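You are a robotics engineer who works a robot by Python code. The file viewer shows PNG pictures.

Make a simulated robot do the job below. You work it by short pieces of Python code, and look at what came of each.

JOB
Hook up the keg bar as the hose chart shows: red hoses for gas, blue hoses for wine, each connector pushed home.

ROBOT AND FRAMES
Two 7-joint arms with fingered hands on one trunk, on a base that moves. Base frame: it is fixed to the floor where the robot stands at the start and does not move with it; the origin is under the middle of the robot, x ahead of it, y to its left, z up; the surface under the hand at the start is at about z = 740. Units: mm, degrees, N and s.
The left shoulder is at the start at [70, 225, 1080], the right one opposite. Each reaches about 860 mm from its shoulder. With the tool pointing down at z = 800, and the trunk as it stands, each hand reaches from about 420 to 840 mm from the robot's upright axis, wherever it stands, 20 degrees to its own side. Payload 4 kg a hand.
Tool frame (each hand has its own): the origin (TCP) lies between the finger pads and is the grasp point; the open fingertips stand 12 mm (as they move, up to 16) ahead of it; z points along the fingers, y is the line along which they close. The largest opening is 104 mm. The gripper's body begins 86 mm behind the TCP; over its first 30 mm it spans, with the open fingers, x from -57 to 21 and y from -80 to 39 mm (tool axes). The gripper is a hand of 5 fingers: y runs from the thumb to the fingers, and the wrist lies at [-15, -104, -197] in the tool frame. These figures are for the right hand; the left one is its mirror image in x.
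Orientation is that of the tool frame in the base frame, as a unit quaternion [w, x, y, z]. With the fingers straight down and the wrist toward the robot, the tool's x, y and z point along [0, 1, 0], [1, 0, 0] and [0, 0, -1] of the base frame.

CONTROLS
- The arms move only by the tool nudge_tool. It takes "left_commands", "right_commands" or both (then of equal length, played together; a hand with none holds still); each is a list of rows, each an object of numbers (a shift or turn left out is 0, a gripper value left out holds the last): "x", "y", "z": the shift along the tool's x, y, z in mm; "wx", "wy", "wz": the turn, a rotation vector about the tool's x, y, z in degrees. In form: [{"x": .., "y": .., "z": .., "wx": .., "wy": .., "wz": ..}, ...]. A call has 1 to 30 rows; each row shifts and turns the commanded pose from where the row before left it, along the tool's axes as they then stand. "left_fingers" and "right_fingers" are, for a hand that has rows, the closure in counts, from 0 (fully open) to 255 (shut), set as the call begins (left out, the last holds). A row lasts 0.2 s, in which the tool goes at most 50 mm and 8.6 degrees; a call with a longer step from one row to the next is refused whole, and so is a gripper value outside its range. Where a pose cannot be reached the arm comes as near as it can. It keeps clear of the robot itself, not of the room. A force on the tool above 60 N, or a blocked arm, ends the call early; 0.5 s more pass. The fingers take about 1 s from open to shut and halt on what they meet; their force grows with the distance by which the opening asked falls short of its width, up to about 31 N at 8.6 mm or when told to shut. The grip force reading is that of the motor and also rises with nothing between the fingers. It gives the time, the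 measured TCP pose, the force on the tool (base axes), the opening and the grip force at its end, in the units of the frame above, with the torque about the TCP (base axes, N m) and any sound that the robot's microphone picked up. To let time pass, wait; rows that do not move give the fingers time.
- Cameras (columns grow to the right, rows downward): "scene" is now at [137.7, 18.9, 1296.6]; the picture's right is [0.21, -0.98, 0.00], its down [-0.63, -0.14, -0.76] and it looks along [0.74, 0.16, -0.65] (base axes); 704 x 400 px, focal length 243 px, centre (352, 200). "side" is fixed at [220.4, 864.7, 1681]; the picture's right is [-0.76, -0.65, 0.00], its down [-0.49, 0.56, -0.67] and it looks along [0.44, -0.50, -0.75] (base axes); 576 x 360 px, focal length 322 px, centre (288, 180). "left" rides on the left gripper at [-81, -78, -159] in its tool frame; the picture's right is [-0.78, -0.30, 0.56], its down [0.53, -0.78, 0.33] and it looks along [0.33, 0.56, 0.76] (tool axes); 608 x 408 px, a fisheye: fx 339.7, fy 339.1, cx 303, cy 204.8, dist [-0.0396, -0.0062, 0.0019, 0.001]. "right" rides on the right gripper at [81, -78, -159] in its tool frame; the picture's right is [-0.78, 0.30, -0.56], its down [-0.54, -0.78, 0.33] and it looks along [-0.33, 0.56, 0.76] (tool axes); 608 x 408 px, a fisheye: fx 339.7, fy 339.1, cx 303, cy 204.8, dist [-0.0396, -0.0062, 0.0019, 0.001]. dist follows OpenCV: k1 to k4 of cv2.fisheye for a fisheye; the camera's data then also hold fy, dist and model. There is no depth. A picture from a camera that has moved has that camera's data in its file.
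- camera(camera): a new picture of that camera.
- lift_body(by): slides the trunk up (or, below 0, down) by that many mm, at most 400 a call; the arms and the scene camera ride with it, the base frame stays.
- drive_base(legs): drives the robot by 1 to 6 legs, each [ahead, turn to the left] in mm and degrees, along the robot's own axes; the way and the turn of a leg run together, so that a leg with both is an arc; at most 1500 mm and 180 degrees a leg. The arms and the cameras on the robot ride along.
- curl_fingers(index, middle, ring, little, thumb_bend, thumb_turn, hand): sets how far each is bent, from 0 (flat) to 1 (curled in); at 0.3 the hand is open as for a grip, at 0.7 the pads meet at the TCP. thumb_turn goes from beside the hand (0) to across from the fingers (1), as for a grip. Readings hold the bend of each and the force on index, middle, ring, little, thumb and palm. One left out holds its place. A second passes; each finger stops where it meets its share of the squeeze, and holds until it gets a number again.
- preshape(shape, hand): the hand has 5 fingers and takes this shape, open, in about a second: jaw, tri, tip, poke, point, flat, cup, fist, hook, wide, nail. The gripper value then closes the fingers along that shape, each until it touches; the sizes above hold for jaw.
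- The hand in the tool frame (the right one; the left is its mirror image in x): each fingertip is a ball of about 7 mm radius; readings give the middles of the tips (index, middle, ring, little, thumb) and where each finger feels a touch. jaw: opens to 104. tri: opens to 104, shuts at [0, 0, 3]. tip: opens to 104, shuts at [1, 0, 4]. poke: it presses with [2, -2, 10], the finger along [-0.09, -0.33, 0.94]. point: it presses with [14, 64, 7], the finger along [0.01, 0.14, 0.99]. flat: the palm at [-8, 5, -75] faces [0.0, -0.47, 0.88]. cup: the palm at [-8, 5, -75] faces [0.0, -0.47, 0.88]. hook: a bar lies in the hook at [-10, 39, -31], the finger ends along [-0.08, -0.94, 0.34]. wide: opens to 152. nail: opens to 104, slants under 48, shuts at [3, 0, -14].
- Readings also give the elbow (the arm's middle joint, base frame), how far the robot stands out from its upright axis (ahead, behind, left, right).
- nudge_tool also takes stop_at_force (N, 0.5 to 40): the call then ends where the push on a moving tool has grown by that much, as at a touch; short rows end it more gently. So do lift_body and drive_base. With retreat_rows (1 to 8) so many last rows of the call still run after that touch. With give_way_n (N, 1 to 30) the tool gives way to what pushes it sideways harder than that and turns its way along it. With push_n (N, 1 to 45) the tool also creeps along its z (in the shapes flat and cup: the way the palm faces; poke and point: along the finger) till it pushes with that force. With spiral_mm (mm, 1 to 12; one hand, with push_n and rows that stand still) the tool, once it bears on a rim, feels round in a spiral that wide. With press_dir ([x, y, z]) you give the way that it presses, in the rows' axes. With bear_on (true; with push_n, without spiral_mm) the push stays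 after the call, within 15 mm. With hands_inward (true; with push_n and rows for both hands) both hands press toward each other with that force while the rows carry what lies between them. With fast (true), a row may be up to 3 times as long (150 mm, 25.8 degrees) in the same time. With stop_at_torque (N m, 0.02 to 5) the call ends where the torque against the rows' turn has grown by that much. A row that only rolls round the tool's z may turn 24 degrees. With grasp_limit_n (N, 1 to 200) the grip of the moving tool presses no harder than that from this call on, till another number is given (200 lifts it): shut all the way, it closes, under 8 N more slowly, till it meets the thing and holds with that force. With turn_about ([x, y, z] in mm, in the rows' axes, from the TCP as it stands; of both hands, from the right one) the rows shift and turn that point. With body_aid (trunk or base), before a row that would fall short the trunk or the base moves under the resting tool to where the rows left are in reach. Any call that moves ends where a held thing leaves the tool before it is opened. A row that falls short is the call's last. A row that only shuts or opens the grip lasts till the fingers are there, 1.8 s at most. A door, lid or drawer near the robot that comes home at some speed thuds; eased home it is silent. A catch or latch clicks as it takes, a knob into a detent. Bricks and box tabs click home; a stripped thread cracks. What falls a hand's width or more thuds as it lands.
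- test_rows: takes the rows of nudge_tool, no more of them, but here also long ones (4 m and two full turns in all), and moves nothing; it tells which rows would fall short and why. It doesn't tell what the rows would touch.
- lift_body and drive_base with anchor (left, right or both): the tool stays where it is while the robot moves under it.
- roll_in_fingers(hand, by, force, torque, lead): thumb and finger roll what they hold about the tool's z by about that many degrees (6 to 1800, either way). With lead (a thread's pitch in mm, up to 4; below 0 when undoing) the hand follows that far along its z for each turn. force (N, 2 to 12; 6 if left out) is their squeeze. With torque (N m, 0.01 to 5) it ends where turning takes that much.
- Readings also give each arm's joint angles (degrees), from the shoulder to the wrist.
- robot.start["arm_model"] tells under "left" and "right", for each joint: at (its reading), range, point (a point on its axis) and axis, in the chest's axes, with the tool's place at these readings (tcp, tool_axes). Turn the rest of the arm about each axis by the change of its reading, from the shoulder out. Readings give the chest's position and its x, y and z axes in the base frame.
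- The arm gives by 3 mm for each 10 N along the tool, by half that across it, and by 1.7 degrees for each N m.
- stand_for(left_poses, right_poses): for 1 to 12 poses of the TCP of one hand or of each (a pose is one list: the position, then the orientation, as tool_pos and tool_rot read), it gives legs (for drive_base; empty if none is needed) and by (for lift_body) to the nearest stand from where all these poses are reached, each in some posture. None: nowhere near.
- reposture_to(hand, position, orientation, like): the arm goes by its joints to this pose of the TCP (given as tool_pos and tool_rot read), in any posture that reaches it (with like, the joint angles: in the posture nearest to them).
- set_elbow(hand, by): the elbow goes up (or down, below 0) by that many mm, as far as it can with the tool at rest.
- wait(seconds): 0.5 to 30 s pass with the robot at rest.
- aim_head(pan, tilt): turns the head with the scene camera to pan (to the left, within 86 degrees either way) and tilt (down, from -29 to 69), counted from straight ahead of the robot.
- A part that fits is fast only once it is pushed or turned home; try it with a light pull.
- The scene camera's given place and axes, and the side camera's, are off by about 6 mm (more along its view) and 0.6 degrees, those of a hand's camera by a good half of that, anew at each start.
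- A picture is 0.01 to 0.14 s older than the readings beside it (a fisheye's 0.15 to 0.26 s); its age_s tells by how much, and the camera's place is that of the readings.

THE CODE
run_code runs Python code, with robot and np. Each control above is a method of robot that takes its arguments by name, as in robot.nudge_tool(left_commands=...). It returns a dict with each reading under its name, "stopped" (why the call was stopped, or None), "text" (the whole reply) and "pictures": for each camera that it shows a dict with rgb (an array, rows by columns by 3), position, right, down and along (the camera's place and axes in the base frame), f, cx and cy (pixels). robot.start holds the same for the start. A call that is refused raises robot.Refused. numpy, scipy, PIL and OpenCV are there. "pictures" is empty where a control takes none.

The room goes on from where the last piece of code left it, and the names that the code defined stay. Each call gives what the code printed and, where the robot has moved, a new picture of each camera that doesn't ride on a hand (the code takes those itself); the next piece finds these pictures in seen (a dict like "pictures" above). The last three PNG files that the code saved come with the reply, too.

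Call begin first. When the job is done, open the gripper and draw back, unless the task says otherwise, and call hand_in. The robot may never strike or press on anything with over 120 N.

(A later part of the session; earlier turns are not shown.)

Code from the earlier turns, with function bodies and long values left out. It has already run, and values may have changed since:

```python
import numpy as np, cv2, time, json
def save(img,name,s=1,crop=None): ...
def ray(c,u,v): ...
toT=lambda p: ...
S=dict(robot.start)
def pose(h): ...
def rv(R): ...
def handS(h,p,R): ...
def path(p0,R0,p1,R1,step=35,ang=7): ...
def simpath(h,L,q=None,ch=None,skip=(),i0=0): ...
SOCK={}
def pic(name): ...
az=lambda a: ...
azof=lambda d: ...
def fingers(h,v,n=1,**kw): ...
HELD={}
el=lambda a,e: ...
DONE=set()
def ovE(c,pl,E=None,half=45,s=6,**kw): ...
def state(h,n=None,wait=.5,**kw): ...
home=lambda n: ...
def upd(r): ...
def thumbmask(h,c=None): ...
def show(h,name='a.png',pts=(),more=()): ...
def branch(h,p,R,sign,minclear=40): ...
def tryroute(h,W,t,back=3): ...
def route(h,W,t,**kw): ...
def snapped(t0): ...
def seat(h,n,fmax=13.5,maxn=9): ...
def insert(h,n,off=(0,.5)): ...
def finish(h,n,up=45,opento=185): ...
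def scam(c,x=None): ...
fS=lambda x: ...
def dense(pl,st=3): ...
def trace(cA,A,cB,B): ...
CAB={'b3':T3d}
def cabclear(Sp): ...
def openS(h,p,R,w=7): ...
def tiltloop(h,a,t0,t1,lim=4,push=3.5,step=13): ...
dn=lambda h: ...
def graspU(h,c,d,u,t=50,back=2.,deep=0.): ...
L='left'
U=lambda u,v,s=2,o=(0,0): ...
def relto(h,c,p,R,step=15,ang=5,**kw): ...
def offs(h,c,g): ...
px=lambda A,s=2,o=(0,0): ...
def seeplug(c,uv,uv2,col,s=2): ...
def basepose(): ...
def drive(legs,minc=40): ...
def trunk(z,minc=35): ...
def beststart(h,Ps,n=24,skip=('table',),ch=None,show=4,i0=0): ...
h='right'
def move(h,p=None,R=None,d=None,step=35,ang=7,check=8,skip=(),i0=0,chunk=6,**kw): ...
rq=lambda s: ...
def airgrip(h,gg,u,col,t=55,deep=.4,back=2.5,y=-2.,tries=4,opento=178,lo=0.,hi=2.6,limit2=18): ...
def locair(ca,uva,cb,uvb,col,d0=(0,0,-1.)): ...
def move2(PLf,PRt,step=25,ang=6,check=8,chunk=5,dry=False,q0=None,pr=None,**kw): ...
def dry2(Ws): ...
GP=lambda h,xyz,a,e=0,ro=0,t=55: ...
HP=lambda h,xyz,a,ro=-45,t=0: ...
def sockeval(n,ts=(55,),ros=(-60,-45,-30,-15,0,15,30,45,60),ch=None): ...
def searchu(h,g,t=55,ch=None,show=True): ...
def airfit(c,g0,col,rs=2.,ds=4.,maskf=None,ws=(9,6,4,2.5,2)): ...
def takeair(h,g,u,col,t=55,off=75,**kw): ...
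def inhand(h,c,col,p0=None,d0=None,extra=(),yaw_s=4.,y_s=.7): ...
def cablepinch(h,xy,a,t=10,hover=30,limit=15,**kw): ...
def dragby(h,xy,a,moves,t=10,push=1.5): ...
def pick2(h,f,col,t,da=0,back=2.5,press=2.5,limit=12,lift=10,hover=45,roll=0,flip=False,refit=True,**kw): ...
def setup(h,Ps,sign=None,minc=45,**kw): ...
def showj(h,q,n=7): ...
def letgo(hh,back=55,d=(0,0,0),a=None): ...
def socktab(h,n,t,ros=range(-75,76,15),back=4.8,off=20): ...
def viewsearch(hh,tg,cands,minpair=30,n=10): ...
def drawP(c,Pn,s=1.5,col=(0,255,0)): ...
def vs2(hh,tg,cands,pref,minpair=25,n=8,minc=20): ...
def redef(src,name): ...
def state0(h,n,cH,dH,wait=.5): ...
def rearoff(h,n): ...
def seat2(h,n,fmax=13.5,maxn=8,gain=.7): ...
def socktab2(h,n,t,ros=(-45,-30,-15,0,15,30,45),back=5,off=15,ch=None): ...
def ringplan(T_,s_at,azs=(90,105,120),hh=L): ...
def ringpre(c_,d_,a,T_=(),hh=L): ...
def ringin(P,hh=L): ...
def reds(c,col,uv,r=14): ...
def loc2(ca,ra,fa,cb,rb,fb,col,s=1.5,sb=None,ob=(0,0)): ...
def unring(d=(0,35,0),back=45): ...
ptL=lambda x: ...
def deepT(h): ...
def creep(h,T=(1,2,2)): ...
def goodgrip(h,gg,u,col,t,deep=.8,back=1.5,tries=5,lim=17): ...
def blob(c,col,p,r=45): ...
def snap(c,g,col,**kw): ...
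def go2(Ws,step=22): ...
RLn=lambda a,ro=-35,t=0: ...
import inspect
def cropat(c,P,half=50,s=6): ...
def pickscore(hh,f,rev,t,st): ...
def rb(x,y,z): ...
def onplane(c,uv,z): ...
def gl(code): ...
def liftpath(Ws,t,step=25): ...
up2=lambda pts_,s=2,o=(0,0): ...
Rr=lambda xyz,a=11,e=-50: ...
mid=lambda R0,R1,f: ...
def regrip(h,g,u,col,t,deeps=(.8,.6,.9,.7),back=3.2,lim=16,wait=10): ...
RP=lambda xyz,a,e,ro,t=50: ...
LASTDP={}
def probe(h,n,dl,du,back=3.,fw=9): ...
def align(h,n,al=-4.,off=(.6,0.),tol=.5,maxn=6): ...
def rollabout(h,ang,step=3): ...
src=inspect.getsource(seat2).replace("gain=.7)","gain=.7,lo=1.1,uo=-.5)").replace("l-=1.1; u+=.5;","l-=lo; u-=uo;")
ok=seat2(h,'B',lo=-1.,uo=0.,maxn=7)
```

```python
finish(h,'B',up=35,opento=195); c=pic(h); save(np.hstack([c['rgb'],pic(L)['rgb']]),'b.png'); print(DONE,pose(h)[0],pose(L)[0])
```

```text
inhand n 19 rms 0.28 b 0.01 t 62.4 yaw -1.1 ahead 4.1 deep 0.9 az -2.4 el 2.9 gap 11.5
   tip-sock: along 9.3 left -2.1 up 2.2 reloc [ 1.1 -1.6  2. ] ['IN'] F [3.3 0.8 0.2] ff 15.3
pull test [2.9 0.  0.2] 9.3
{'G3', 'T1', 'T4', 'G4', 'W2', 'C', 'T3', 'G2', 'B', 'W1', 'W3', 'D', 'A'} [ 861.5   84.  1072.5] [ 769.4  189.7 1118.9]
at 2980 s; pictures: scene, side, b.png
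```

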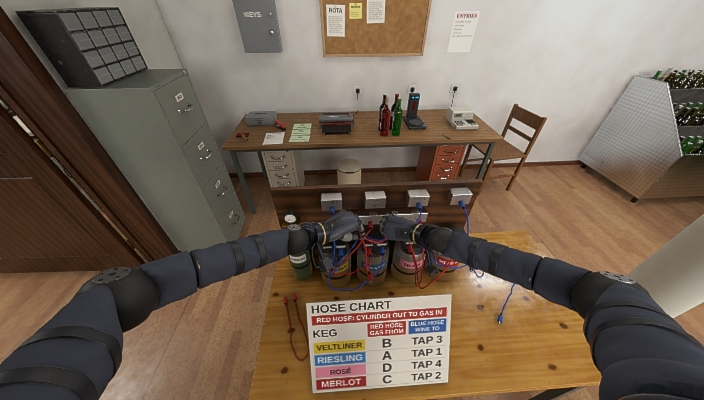

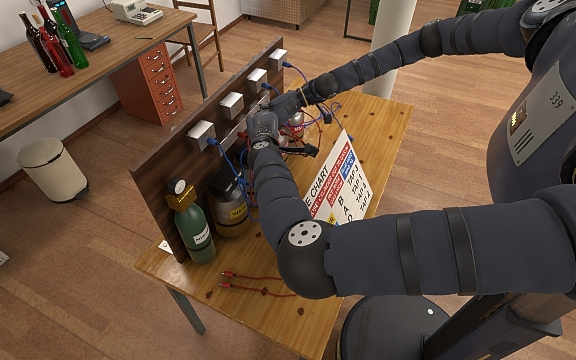

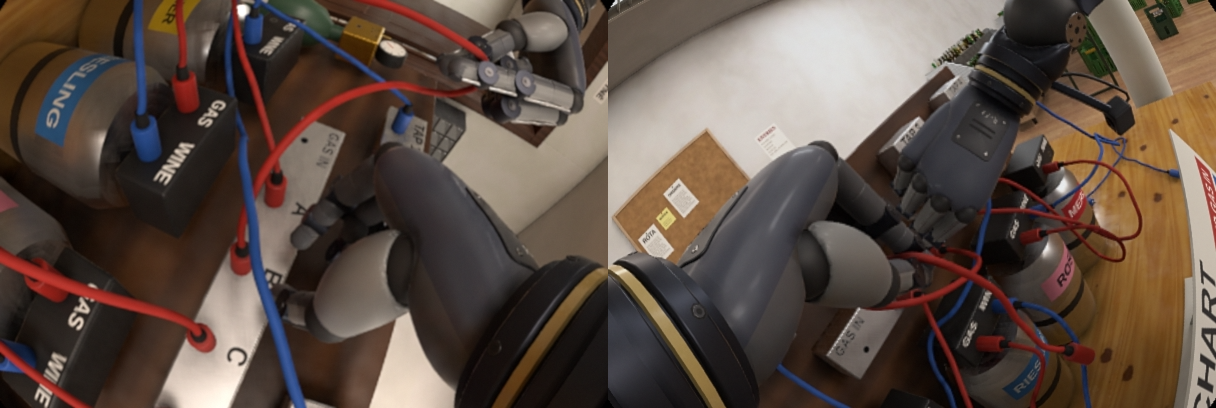

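```python
p_,R_=pose(h); r=move(h,p_+[-35,-25,50],R_,step=15,stop_at_force=3,check=None); print(r['stopped'])
p_,R_=pose(h); r=move(h,p_+[-30,-60,50],R_,step=20,stop_at_force=3); print(r['stopped'])
r=move(L,*HP(L,(775,190,1215),25,-33,0),step=12,stop_at_force=2.5); print(r['stopped'],toT(S['left_force']))
Pv=graspU(h,(730,170,1060),(0,0,-1.),az(-50),t=38); Pv=(Pv[0]+az(-50)*100+[0,0,30],Pv[1]); s=simpath(h,path(*pose(h),*Pv)); print(s,cabclear(handS(h,*Pv)))
save(np.hstack([pic(h)['rgb'],pic(L)['rgb']]),'b.png')
```

```text
None
None
None [ 0.5  0.3 -1.7]
{'ok': True, 'clear': (2.5, 'plugs', 13), 'self': 178, 'pair': 93, 'margin': 1, 'q': array([  75.1,   25.1, -143.2,   20.3,   27.6,   78.4,  126. ])} {'b3': (74, 17), 'r3': (81, 13), 'b1': (-4, 13), 'r4': (53, 7), 'r2': (87, 2), 'b2': (115, 0)}
at 2993 s; pictures: scene, side, b.png
```

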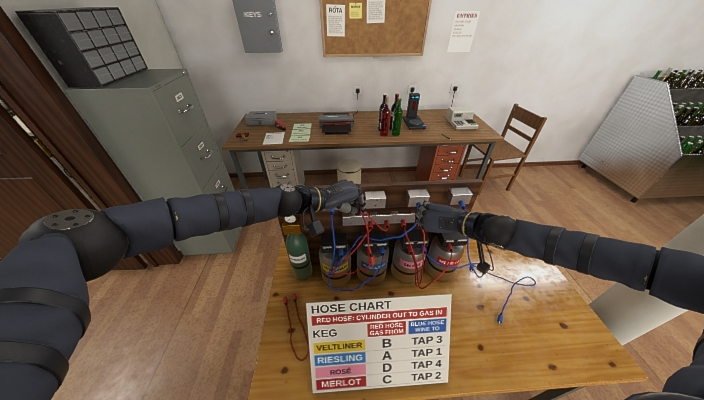

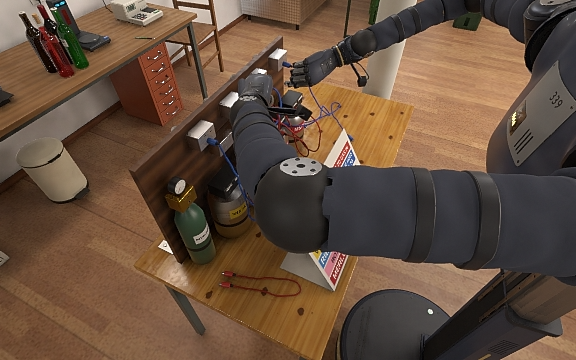

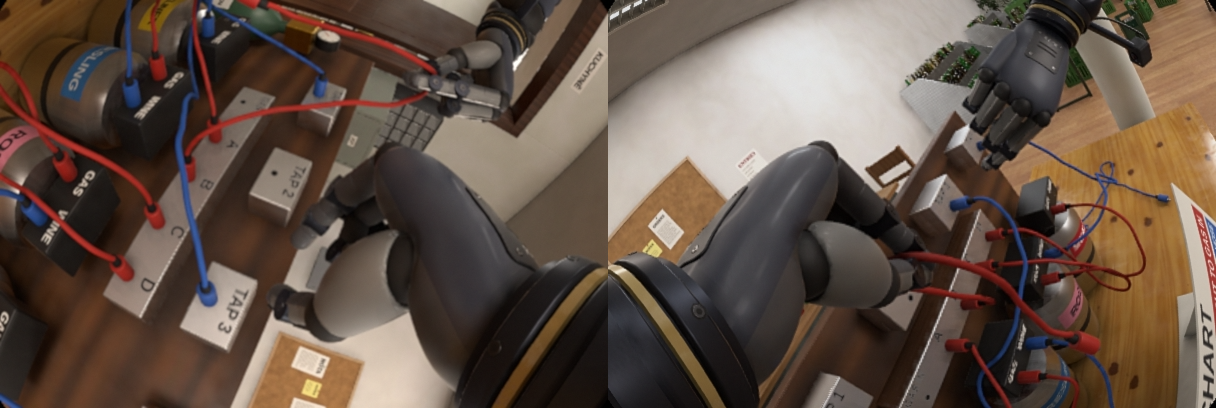

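```python
r=move(L,*HP(L,(765,180,1203),25,-33,0),step=8,stop_at_force=2.5); upd(robot.wait(seconds=6))
cl=pic(L); cs=scam(pic('scene'))
u_=blob(cl,'r',np.array([725,160,1040.]),r=90); print(u_)
o_,d_=ray(cl,*u_); line=[o_+d_*s_ for s_ in range(200,340,20)]; print(np.round(line))
im=drawP(cs,line,s=6)[6*200:6*280,6*330:6*410]; save(np.hstack([cv2.resize(im,(612,612)),drawP(cl,line[:1])]),'a.png')
```

```text
[478.  344.3]
[[ 688.  198. 1125.]
 [ 694.  189. 1108.]
 [ 700.  181. 1091.]
 [ 706.  172. 1075.]
 [ 712.  163. 1058.]
 [ 718.  154. 1041.]
 [ 724.  145. 1024.]]
at 3000 s; pictures: scene, side, a.png
```

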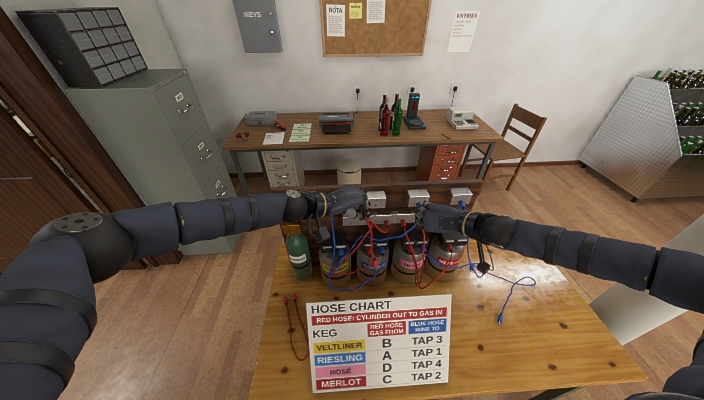

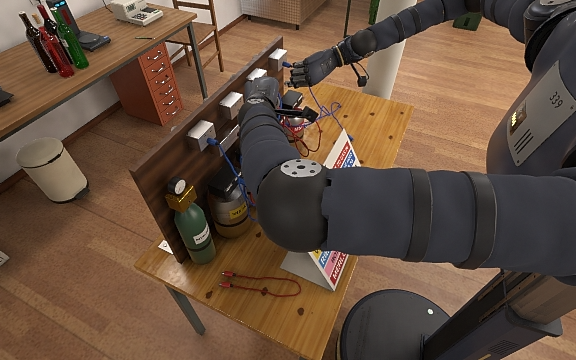

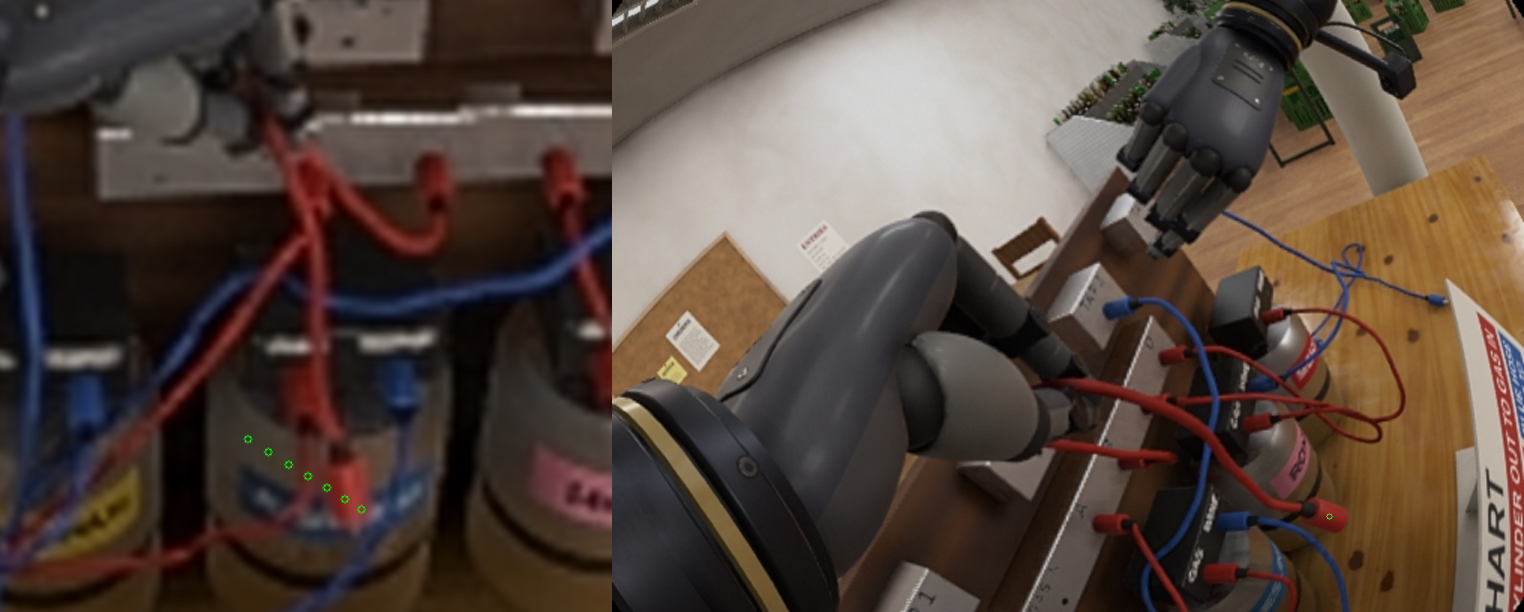

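```python
g=airfit(cl,(np.array([717,155,1043.]),el(-160,-75)),'r',rs=3,ds=25); print(g[0],azof(g[1]),np.degrees(np.arcsin(g[1][2])),g[2],len(g[3])); save(ovE(cl,g[:2],g[3]),'a.png')
CAB['tmp']=np.vstack([np.linspace((870,85,1038),(835,90,1050),5),np.linspace((835,90,1050),(785,175,1200),15)])
o=searchu(h,g,38)
```

```text
[ 720.4  154.5 1044.5] -155.44710072430038 -67.6797891376786 0.16331524434057287 48
37 u az -62 el -1 pair,clear,score,cab (57, 67, 45, 26, [52, 40, -69, 62, 118, -58, 3])
37 u az -76 el 4 pair,clear,score,cab (54, 71, 45, 32, [51, 48, -73, 79, 104, -41, 28])
37 u az -90 el 10 pair,clear,score,cab (51, 70, 45, 42, [54, 53, -80, 92, 73, -32, 68])
37 u az -105 el 15 pair,clear,score,cab (50, 69, 43, 54, [61, 53, -91, 101, 39, -38, 113])
34 u az -120 el 18 pair,clear,score,cab (48, 70, 37, 61, [44, 48, -72, 107, 22, -61, 122])
31 u az -135 el 21 pair,clear,score,cab (42, 66, 34, 70, [32, 38, -58, 108, 8, -81, 125])
at 3000 s; pictures: a.png
```

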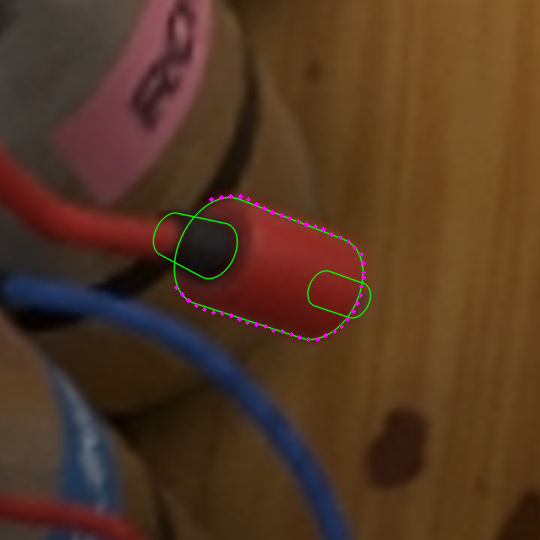

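```python
u=az(-72); P=graspU(h,g[0],g[1],u,t=36); Ppre=(P[0]+u*75,P[1]); Pm=(Ppre[0]+[-10,-40,90],mid(pose(h)[1],P[1],.7))
def pathcab(h,Lp,keys=None): 
    o={}
    for p,R in Lp:
        for k,v in cabclear(handS(h,p,R)).items(): o[k]=min(o.get(k,(1e9,)),v)
    return o
Lp=path(*pose(h),*Pm)+path(*Pm,*Ppre)+path(*Ppre,*P); print(simpath(h,Lp),pathcab(h,Lp))
```

```text
{'ok': True, 'clear': (63.0, 'plugs', 3), 'self': 209, 'pair': 60, 'margin': 29, 'q': array([ 62.4,  47.3, -91.5,  72.7, 129.8, -38.3,   9.1])} {'b3': (106, 8), 'r3': (67, 7), 'b1': (-1, 4), 'r4': (31, 7), 'r2': (85, 6), 'b2': (70, 7), 'tmp': (26, 4)}
at 3000 s; pictures: none, as the robot has not moved
```

```python
Pm0=(pose(h)[0]+[-60,0,10],pose(h)[1]); Pm=(Ppre[0]+[-30,-20,70],P[1])
Lp=path(*pose(h),*Pm0)+path(*Pm0,*Pm)+path(*Pm,*Ppre)+path(*Ppre,*P); s=simpath(h,Lp); pc=pathcab(h,Lp); print(s,pc)
if s['ok'] and min(v[0] for v in pc.values())>12:
    move(h,*Pm0); move(h,*Pm); LASTDP.clear()
    try: ok=takeair(h,g,u,'r',36,deep=.5,back=3.5,tries=1,lim=16); print(ok)
    except Exception as e: print('EXC',e)
```

```text
{'ok': True, 'clear': (63.0, 'plugs', 3), 'self': 193, 'pair': 60, 'margin': 28, 'q': array([ 45.6,  44.6, -62.2,  72.7, 106.9, -49.5,  17.8])} {'b3': (106, 8), 'r3': (67, 7), 'b1': (-1, 4), 'r4': (31, 7), 'r2': (85, 6), 'b2': (70, 7), 'tmp': (26, 4)}
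at 3000 s; pictures: none, as the robot has not moved
```

```python
u=az(-88); P=graspU(h,g[0],g[1],u,t=36); Ppre=(P[0]+u*60,P[1]); Pm=(Ppre[0]+[-20,-20,70],P[1])
Lp=path(*pose(h),*Pm0)+path(*Pm0,*Pm)+path(*Pm,*Ppre)+path(*Ppre,*P); s=simpath(h,Lp); pc=pathcab(h,Lp); print(s,pc)
if s['ok'] and min(v[0] for v in pc.values())>12:
    move(h,*Pm0); move(h,*Pm); LASTDP.clear()
    try: ok=takeair(h,g,u,'r',36,off=60,deep=.5,back=3.5,tries=1,lim=16); print(ok)
    except Exception as e: print('EXC',e)
```

```text
{'ok': True, 'clear': (73.7, 'chart', 1), 'self': 189, 'pair': 57, 'margin': 27, 'q': array([ 33. ,  45.5, -47.4,  87.5,  76.2, -46.5,  47. ])} {'b3': (116, 7), 'r3': (77, 7), 'b1': (30, 4), 'r4': (61, 7), 'r2': (88, 0), 'b2': (82, 6), 'tmp': (39, 4)}
near [ 721.6  152.5 1043.4] [-0.4 -0.1 -0.9] 0.19 66
tri [ 722.2  153.  1042.5] [0.5, 0.5] shift [ 0.6  0.5 -0.9]
   0.24 62 {'t': 36.1, 'yaw': -0.1, 'ahead': 4.1, 'deep': 0.6, 'y': -1.0}
inhand n 34 rms 0.29 b 0.25 t 38.3 yaw 3.5 ahead 2.6 deep 1.6 az -162.5 el -70.8 gap 9.6
right t 3017.3 gap 9.6 [11.5, 0.0, 0.1, 0.0, 11.4, 0.1] tips [[2.8, 10.2, 4.0], [-9.0, -1.8, -59.4], [0.5, -14.1, 3.2]] touch [[3.0, 6.3, 4.6], None, None, None, [2.0, -9.6, 3.2]]
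   creep [(-0.27, np.float64(1.3), np.float64(2.6), 8.1, 15.0, 28), (1.13, np.float64(1.6), np.float64(3.3), 7.3, 14.9, 28), (1.22, np.float64(2.0), np.float64(3.2), 8.6, 15.6, 29)]
   d0 0.58 drift 1.49
False
at 3023 s; pictures: scene, side, a.png
```

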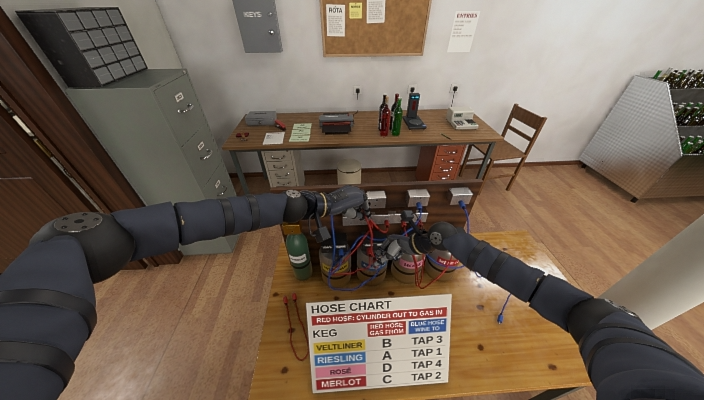

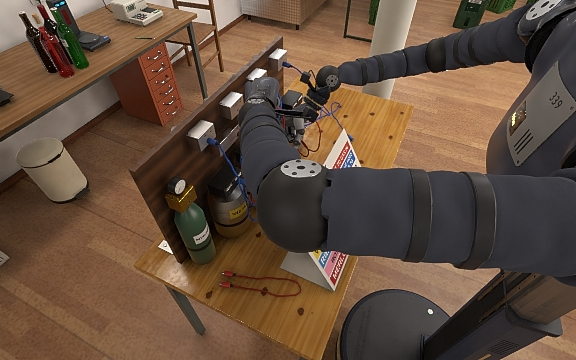

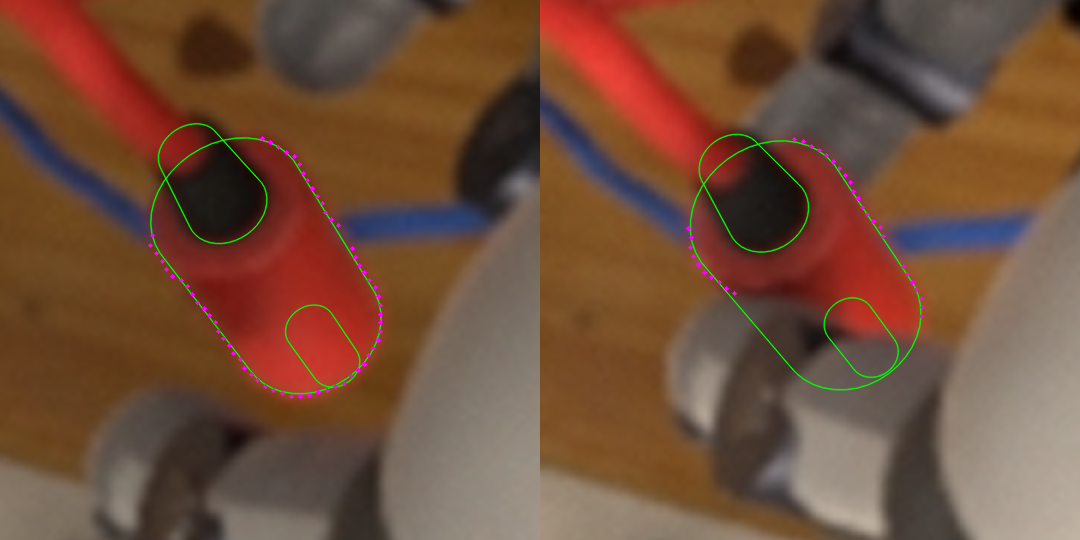

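```python
print(regrip(h,(np.array([722,153,1042.5]),g[1]),u,'r',36,deeps=(.0,.1,-.1,.2),wait=8,back=3.5))
```

```text
try 0.0 [ 722.9  153.3 1042.7] 0.18 63
   0.23 61 {'t': 35.6, 'yaw': -0.5, 'ahead': 4.2, 'deep': 0.7, 'y': -0.9}
   0.17 63 {'t': 36.3, 'yaw': -0.2, 'ahead': 3.3, 'deep': 1.1, 'y': -1.7}
   0.24 63 {'t': 36.5, 'yaw': 0.3, 'ahead': 3.9, 'deep': 0.4, 'y': -2.5}
   0.2 63 {'t': 36.3, 'yaw': -0.1, 'ahead': 3.9, 'deep': 0.2, 'y': -2.7}
inhand n 32 rms 0.25 b 0.27 t 37.3 yaw 2.9 ahead 2.7 deep 0.5 az -159.9 el -70.0 gap 11.4
right t 3040.7 gap 11.4 [10.7, 0.0, 0.0, 0.1, 10.7, 0.0] tips [[0.7, 11.5, 4.6], [-7.8, -1.9, -58.4], [0.0, -14.3, 2.4]] touch [[0.6, 7.0, 4.3], None, None, None, [-0.2, -8.0, 2.7]]
   creep [(-2.23, np.float64(0.6), np.float64(2.1), 10.4, 14.8, 29), (0.61, np.float64(1.0), np.float64(2.4), 9.4, 14.7, 30), (0.54, np.float64(1.4), np.float64(3.1), 9.2, 13.8, 31)]
   d0 0.31 drift 2.77
try 0.1 [ 722.9  153.  1042.7] 0.21 64
   0.21 64 {'t': 36.2, 'yaw': -0.2, 'ahead': 4.0, 'deep': 0.3, 'y': -2.6}
inhand n 33 rms 0.31 b 0.16 t 37.4 yaw 2.8 ahead 2.4 deep 0.8 az -160.4 el -69.9 gap 11.6
right t 3061.0 gap 11.6 [11.0, 0.1, 0.0, 0.0, 10.9, 0.0] tips [[1.8, 10.8, 3.5], [-8.9, -2.4, -59.8], [0.3, -13.1, 1.3]] touch [[1.0, 6.9, 3.9], None, None, None, [0.8, -8.5, 3.1]]
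   creep [(-1.95, np.float64(0.8), np.float64(4.3), 9.4, 14.8, 29), (-0.49, np.float64(0.3), np.float64(2.7), 9.2, 15.6, 32), (0.56, np.float64(0.3), np.float64(2.4), 9.5, 15.6, 32)]
   d0 0.20 drift 2.51
True
at 3067 s; pictures: scene, side, a.png
```

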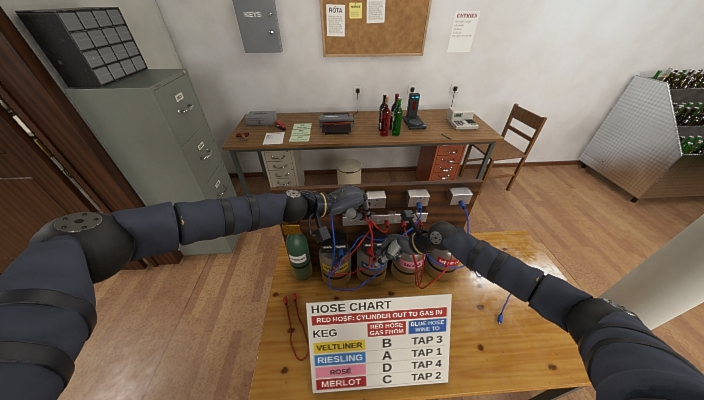

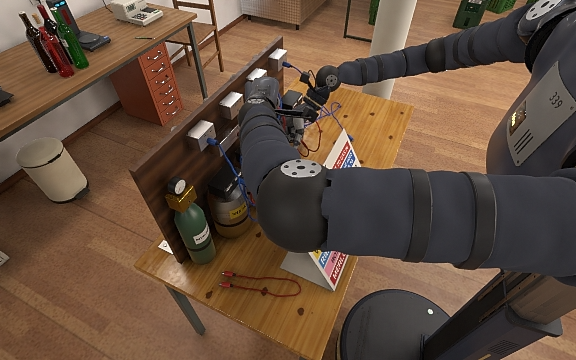

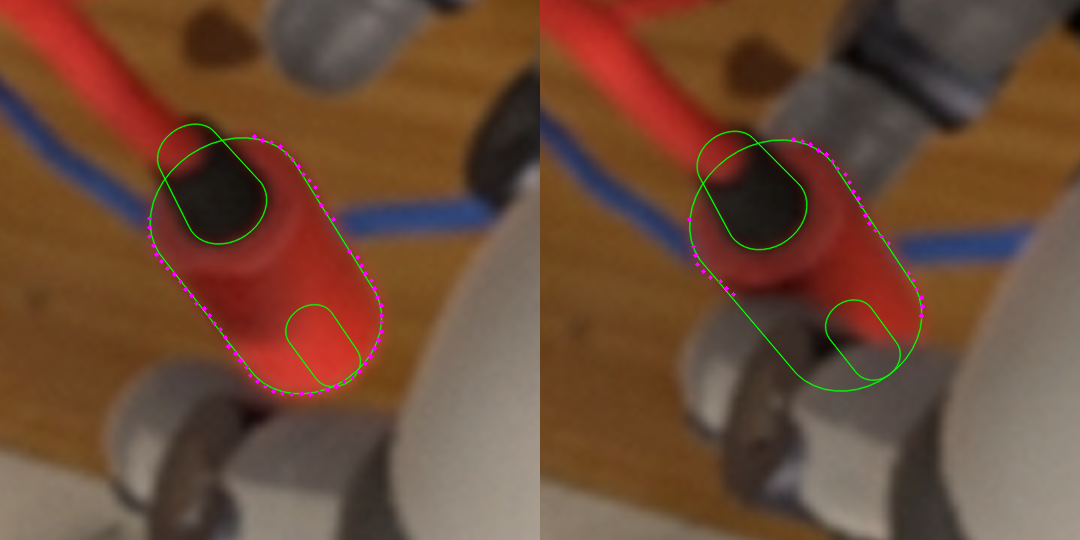

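```python
o=creep(h,(2,2,2)); CAB.pop('tmp',None)
R0=pose(h)[1]; R3=RP((0,0,0),10,-15,15,t=37)[1]; print(np.degrees(np.linalg.norm(rv(R0.T@R3))))
Ws=[(HP(L,(760,215,1175),30,-35,0),(np.array([728,140,1065.]),mid(R0,R3,.3))),
    (HP(L,(750,245,1115),35,-35,0),(np.array([738,135,1085.]),mid(R0,R3,.65))),
    (HP(L,(745,250,1055),35,-35,0),(np.array([748,140,1100.]),R3))]
dry2(Ws)
for a_,b_ in Ws: print(round(np.linalg.norm(a_[0]-home('B')[0])),cabclear(handS(h,*b_)),cabclear(handS(L,*a_)), (b_[1]@HELD[h]['d']).round(2))
```

```text
creep [(-0.2, np.float64(0.1), np.float64(2.8), 9.4, 15.2, 30), (-0.18, np.float64(0.1), np.float64(2.6), 9.4, 15.3, 31), (0.19, np.float64(0.1), np.float64(2.5), 9.9, 15.7, 32)]
134.96244195254047
True (83.6, 'plugs', 7, 'right') pair 59 {'left': 39, 'right': 59} {'left': [79, 21, -103, 81, -2, 4, 83], 'right': [43, 45, -53, 83, 84, -54, 6]} dist 137
True (84.3, 'plugs', 7, 'right') pair 43 {'left': 44, 'right': 53} {'left': [67, 25, -96, 82, -7, 1, 77], 'right': [51, 43, -57, 85, 82, -62, -33]} dist 115
True (75.7, 'plugs', 7, 'left') pair 40 {'left': 46, 'right': 50} {'left': [56, 23, -89, 74, -11, 6, 72], 'right': [55, 43, -63, 91, 76, -65, -67]} dist 119
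230 {'b3': (196, 8), 'r3': (144, 7), 'b1': (44, 8), 'r4': (100, 7), 'r2': (102, 6), 'b2': (107, 0)} {'b3': (342, 0), 'r3': (290, 0), 'b1': (177, 0), 'r4': (239, 0), 'r2': (177, 1), 'b2': (101, 7)} [ 0.1 -0.4 -0.9]
227 {'b3': (221, 10), 'r3': (166, 1), 'b1': (96, 7), 'r4': (145, 1), 'r2': (116, 7), 'b2': (124, 0)} {'b3': (336, 0), 'r3': (275, 0), 'b1': (125, 1), 'r4': (237, 0), 'r2': (134, 1), 'b2': (70, 7)} [ 0.7 -0.3 -0.6]
222 {'b3': (233, 1), 'r3': (181, 1), 'b1': (91, 1), 'r4': (146, 1), 'r2': (124, 0), 'b2': (117, 7)} {'b3': (318, 0), 'r3': (250, 0), 'b1': (66, 1), 'r4': (227, 0), 'r2': (74, 1), 'b2': (67, 7)} [ 0.9  0.2 -0.3]
at 3073 s; pictures: scene, side
```

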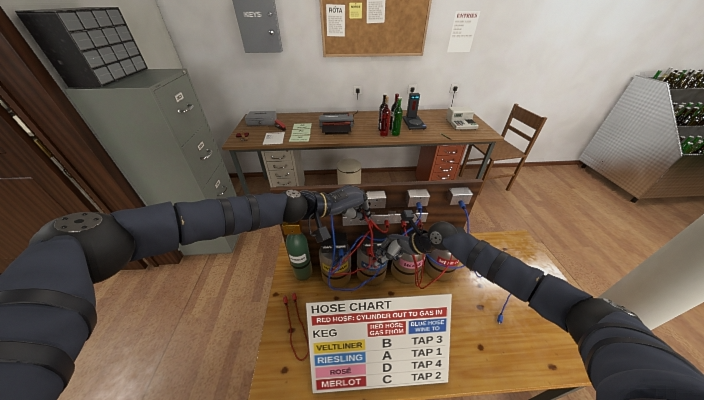

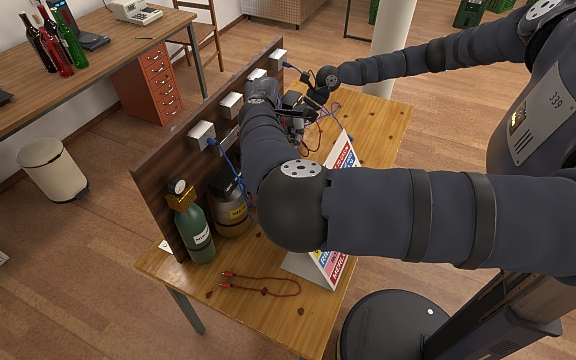

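```python
go2(Ws,step=15); H=state(h); show(h); save(np.hstack([H['cam']['rgb'],pic(L)['rgb']]),'b.png')
```

```text
L [ 761.  216. 1176.] [80, 21, -104, 81, -2, 4, 83] 0.0 R [ 728.  141. 1064.] [42, 45, -52, 83, 84, -54, 6] 10.5
inhand n 37 rms 0.37 b 0.32 t 37.3 yaw 0.3 ahead 3.0 deep -0.0 az -72.5 el -65.8 gap 10.5
   deepT -0.40 [-0.5  0.5 -0.8] 15.6
L [ 748.  244. 1116.] [67, 26, -96, 82, -6, 0, 77] 0.0 R [ 737.  135. 1085.] [50, 43, -56, 85, 82, -62, -32] 10.5
inhand n 31 rms 0.36 b 0.16 t 36.8 yaw 1.3 ahead 2.8 deep 0.1 az -22.0 el -39.6 gap 10.5
   deepT -0.30 [ 0.7 -0.2 -0.3] 15.5
L [ 745.  250. 1054.] [57, 23, -90, 74, -10, 6, 71] 0.0 R [ 749.  138. 1101.] [55, 43, -62, 91, 75, -65, -68] 10.1
inhand n 34 rms 0.28 b 0.21 t 37.4 yaw -0.6 ahead 1.6 deep 0.3 az 9.4 el -15.0 gap 10.1
   deepT 0.02 [ 0.6 -0.2  0. ] 15.3
inhand n 34 rms 0.24 b 0.26 t 37.7 yaw -1.2 ahead 1.9 deep 0.6 az 8.8 el -15.1 gap 10.2
at 3082 s; pictures: scene, side, a.png, b.png
```

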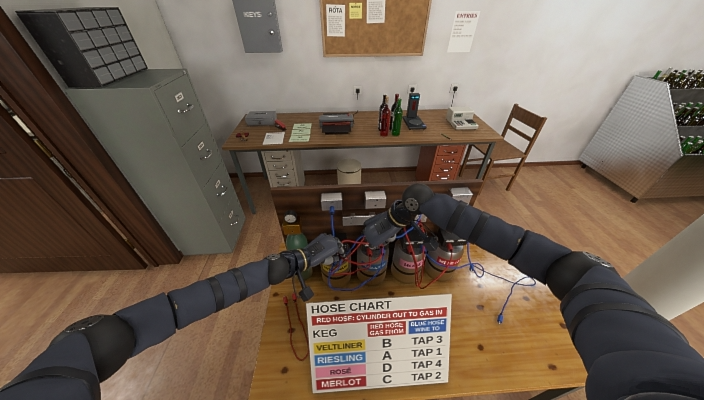

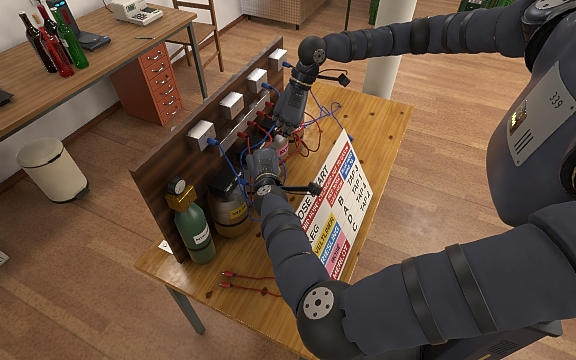

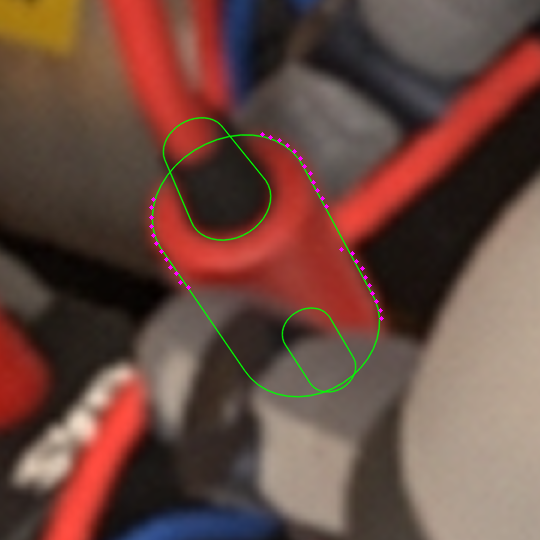

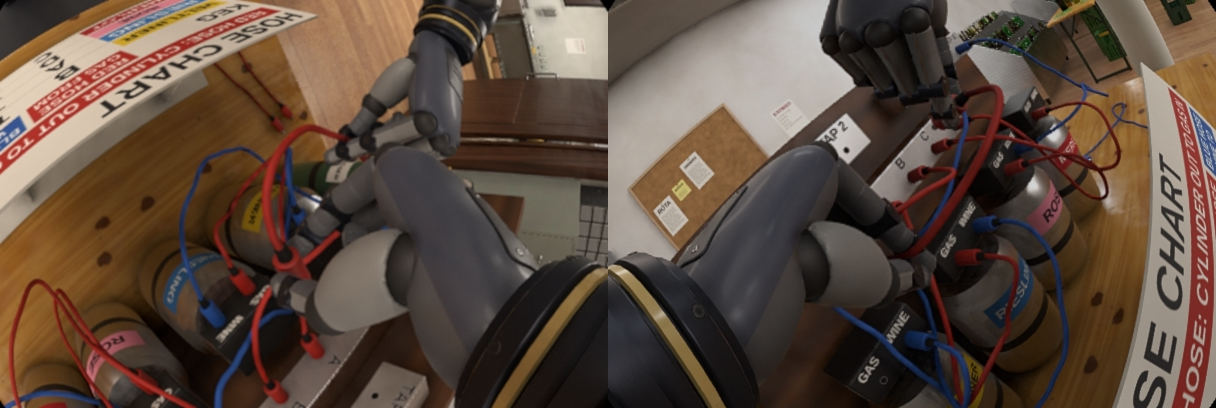

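```python
fingers(L,110,4); upd(robot.wait(seconds=.5)); p_,R_=pose(L)
r=move(L,p_-R_[:,2]*45+[0,5,5],R_,step=12,stop_at_force=2.5,check=None); print(r['stopped'],toT(S['left_force']))
H=state(h); save(np.hstack([H['cam']['rgb'],pic(L)['rgb']]),'b.png')
```

```text
None [ 0.4  0.1 -0.5]
inhand n 37 rms 0.14 b 0.30 t 36.7 yaw 1.5 ahead 2.0 deep 0.6 az 11.7 el -14.8 gap 10.1
at 3091 s; pictures: scene, side, b.png
```

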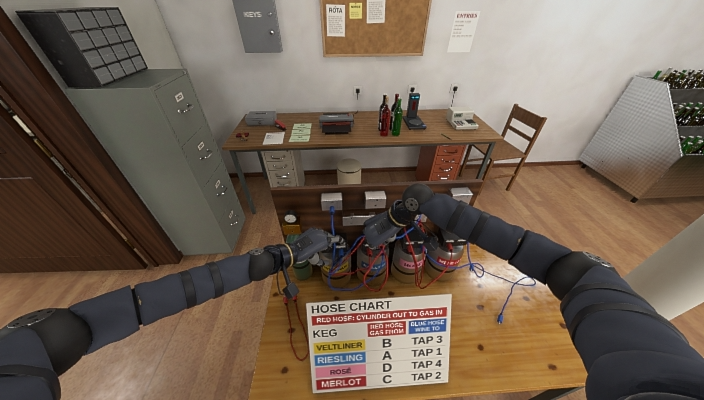

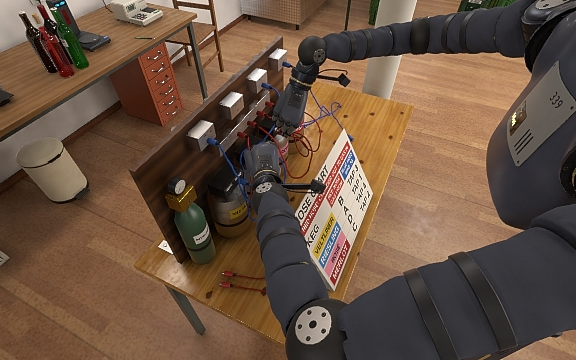

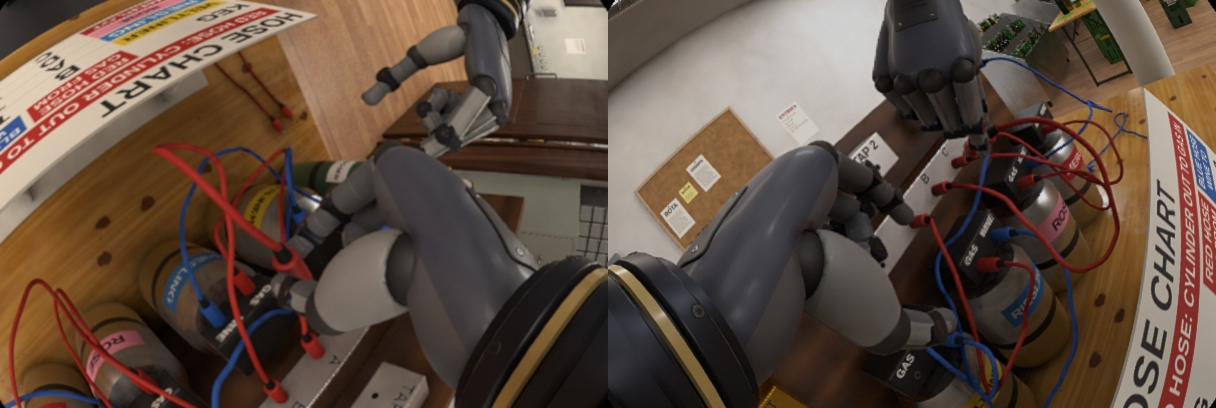

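```python
move(L,*HP(L,(730,430,1130),40,-30,5),step=25); move(L,*HP(L,(790,520,1090),45,-25,5),step=25); upd(robot.wait(seconds=.5))
cl=pic(L); save(drawP(cl,list(CAB['b2'][::2])+list(CAB['b1'][::2])+list(CAB['r2'][::2])+[SOCK['G1']],s=2),'a.png')
socktab2(h,'G1',37,ros=(-10,0,10,20,30,40,50),back=2)
```

```text
G1 37 -10 (3.2, 'plugs', 10) cab b2 -3 10 score 40
G1 37 0 (8.6, 'plugs', 10) cab b2 -6 10 score 39
G1 37 10 (14.4, 'plugs', 10) cab b2 -7 10 score 35
G1 37 20 (16.0, 'heads', 10) cab b2 -2 10 score 31
G1 37 30 (15.9, 'heads', 10) cab b2 2 10 score 24
G1 37 40 (16.0, 'heads', 10) cab b2 6 1 score 16
G1 37 50 (16.2, 'heads', 10) cab b2 8 1 score -99
at 3095 s; pictures: scene, side, a.png
```

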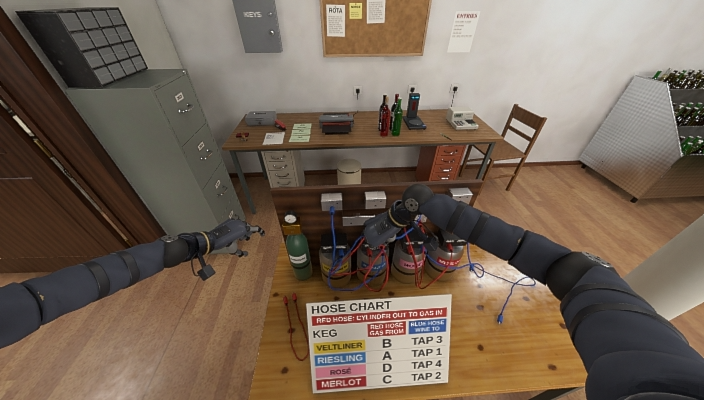

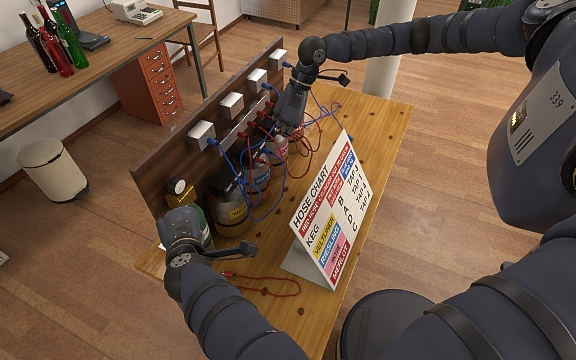

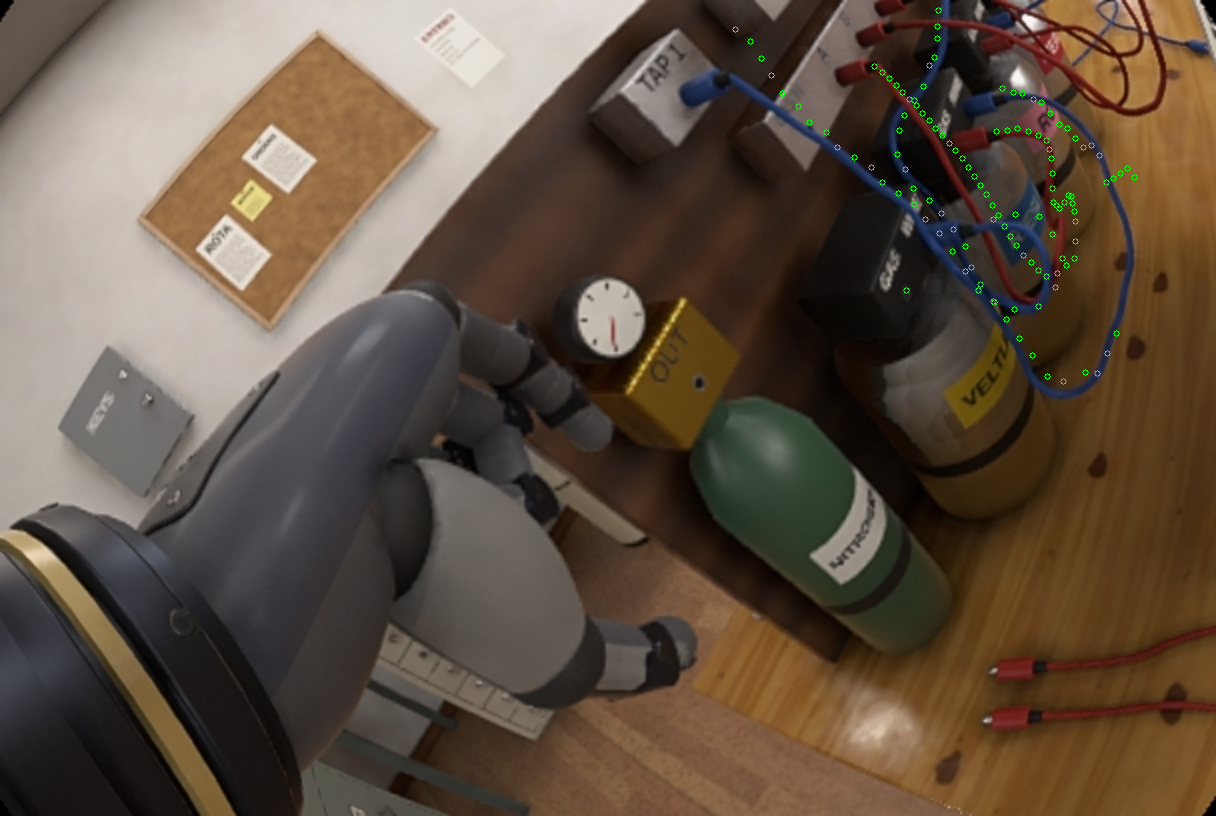

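```python
Wr=[RP((755,225,1080),5,-8,15,t=37),RP((770,312,1030),0,0,15,t=37),RP((790,312,985),0,1,15,t=37)]
Lp=[]; pr=pose(h)
for P in Wr: Lp+=path(*pr,*P,20,5); pr=P
print(simpath(h,Lp,i0=2),pathcab(h,Lp))
def goR(Wr,step=15):
    for P in Wr:
        r=move(h,*P,step=step,ang=4,i0=2,check=4); H=state(h,wait=0); print('   F',toT(S[h+'_force']),S[h+'_finger forces'][0])
        if S[h+'_finger_gap']<4 or abs(H['deep'])>3 or len(H['E'])<10 or np.linalg.norm(S[h+'_force'])>2.8: show(h); raise Exception('grip doubtful')
goR(Wr[:2]); H=HELD[h]; save(np.hstack([H['cam']['rgb'],pic(L)['rgb']]),'b.png')
```

```text
{'ok': True, 'clear': (53.6, 'plugs', 10), 'self': 116, 'pair': 141, 'margin': 37, 'q': array([ 47.8,  14.4, -70.7,  69.6,  33.4, -43.9, -41.6])} {'b3': (245, 1), 'r3': (190, 1), 'b1': (30, 1), 'r4': (155, 1), 'r2': (41, 1), 'b2': (32, 1)}
inhand n 31 rms 0.22 b 0.18 t 32.2 yaw 0.7 ahead 2.3 deep 0.7 az 6.8 el -3.3 gap 9.8
   F [-0.3 -0.4  0.2] 15.8
inhand n 40 rms 0.26 b 0.04 t 23.8 yaw 1.4 ahead 3.0 deep 0.1 az 4.7 el 12.1 gap 9.8
   F [ 0.7 -0.5 -0.4] 15.3
at 3101 s; pictures: scene, side, b.png
```

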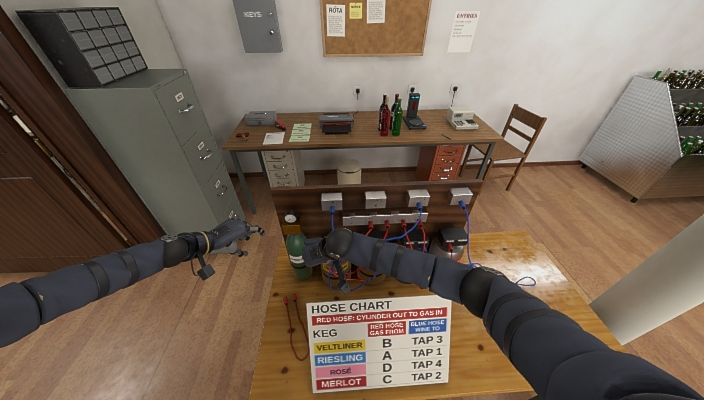

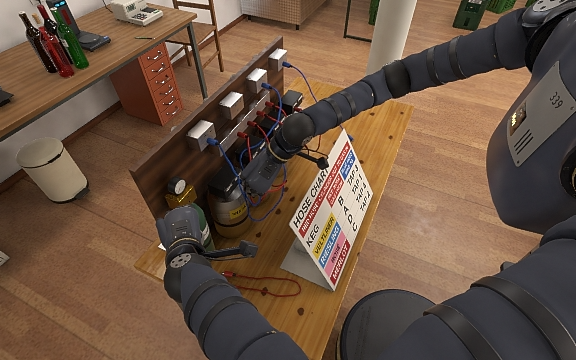

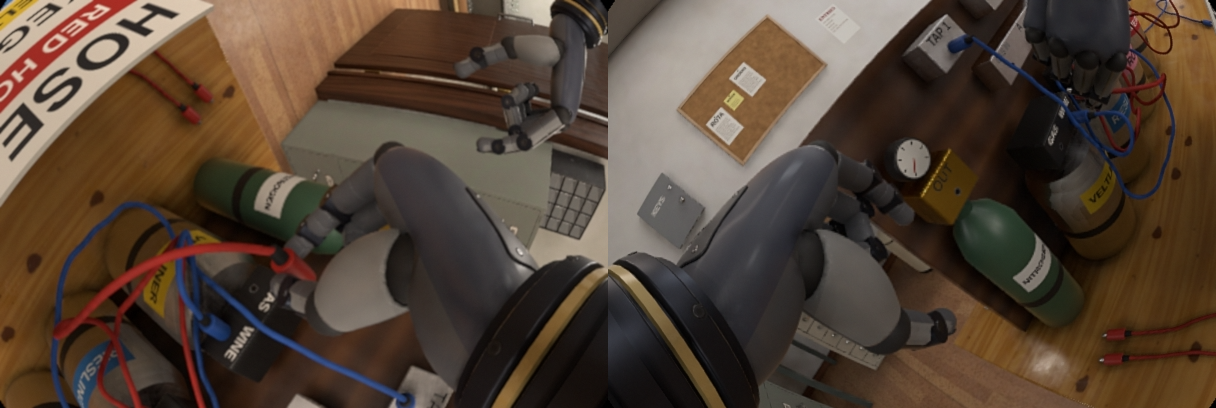

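```python
for i in range(2): H=state(h,'G1',wait=1)
show(h,pts=[SOCK['G1']])
for t_ in (15,22,28): socktab2(h,'G1',t_,ros=(0,15,30),back=3)
```

```text
inhand n 45 rms 0.37 b 0.15 t 6.4 yaw 3.0 ahead 3.5 deep 0.5 az 12.0 el 28.3 gap 9.8
   tip-sock: along -58.1 left 10.5 up 83.3 reloc [-0.1 -1.  -0.4] ['G1'] F [-0.1  1.3  0.7] ff 15.1
inhand n 45 rms 0.35 b 0.01 t -2.8 yaw 1.6 ahead 3.6 deep 0.5 az 14.1 el 37.4 gap 9.8
   tip-sock: along -60.4 left 11.2 up 86.6 reloc [-0.2 -0.3 -0.3] ['G1'] F [-1.2 -0.4 -0.6] ff 15.4
G1 15 0 (7.6, 'heads', 5) cab b2 -9 13 score -99
G1 15 15 (8.9, 'heads', 10) cab b2 -7 10 score -99
G1 15 30 (9.2, 'heads', 10) cab b2 2 10 score -99
G1 22 0 (9.7, 'plugs', 10) cab b2 -9 10 score 32
G1 22 15 (11.3, 'heads', 6) cab b2 -6 10 score 25
G1 22 30 (11.8, 'heads', 10) cab b2 2 10 score -99
G1 28 0 (9.4, 'plugs', 10) cab b2 -8 10 score 36
G1 28 15 (13.4, 'heads', 6) cab b2 -5 10 score 29
G1 28 30 (13.9, 'heads', 10) cab b2 2 10 score 19
at 3106 s; pictures: scene, side, a.png
```

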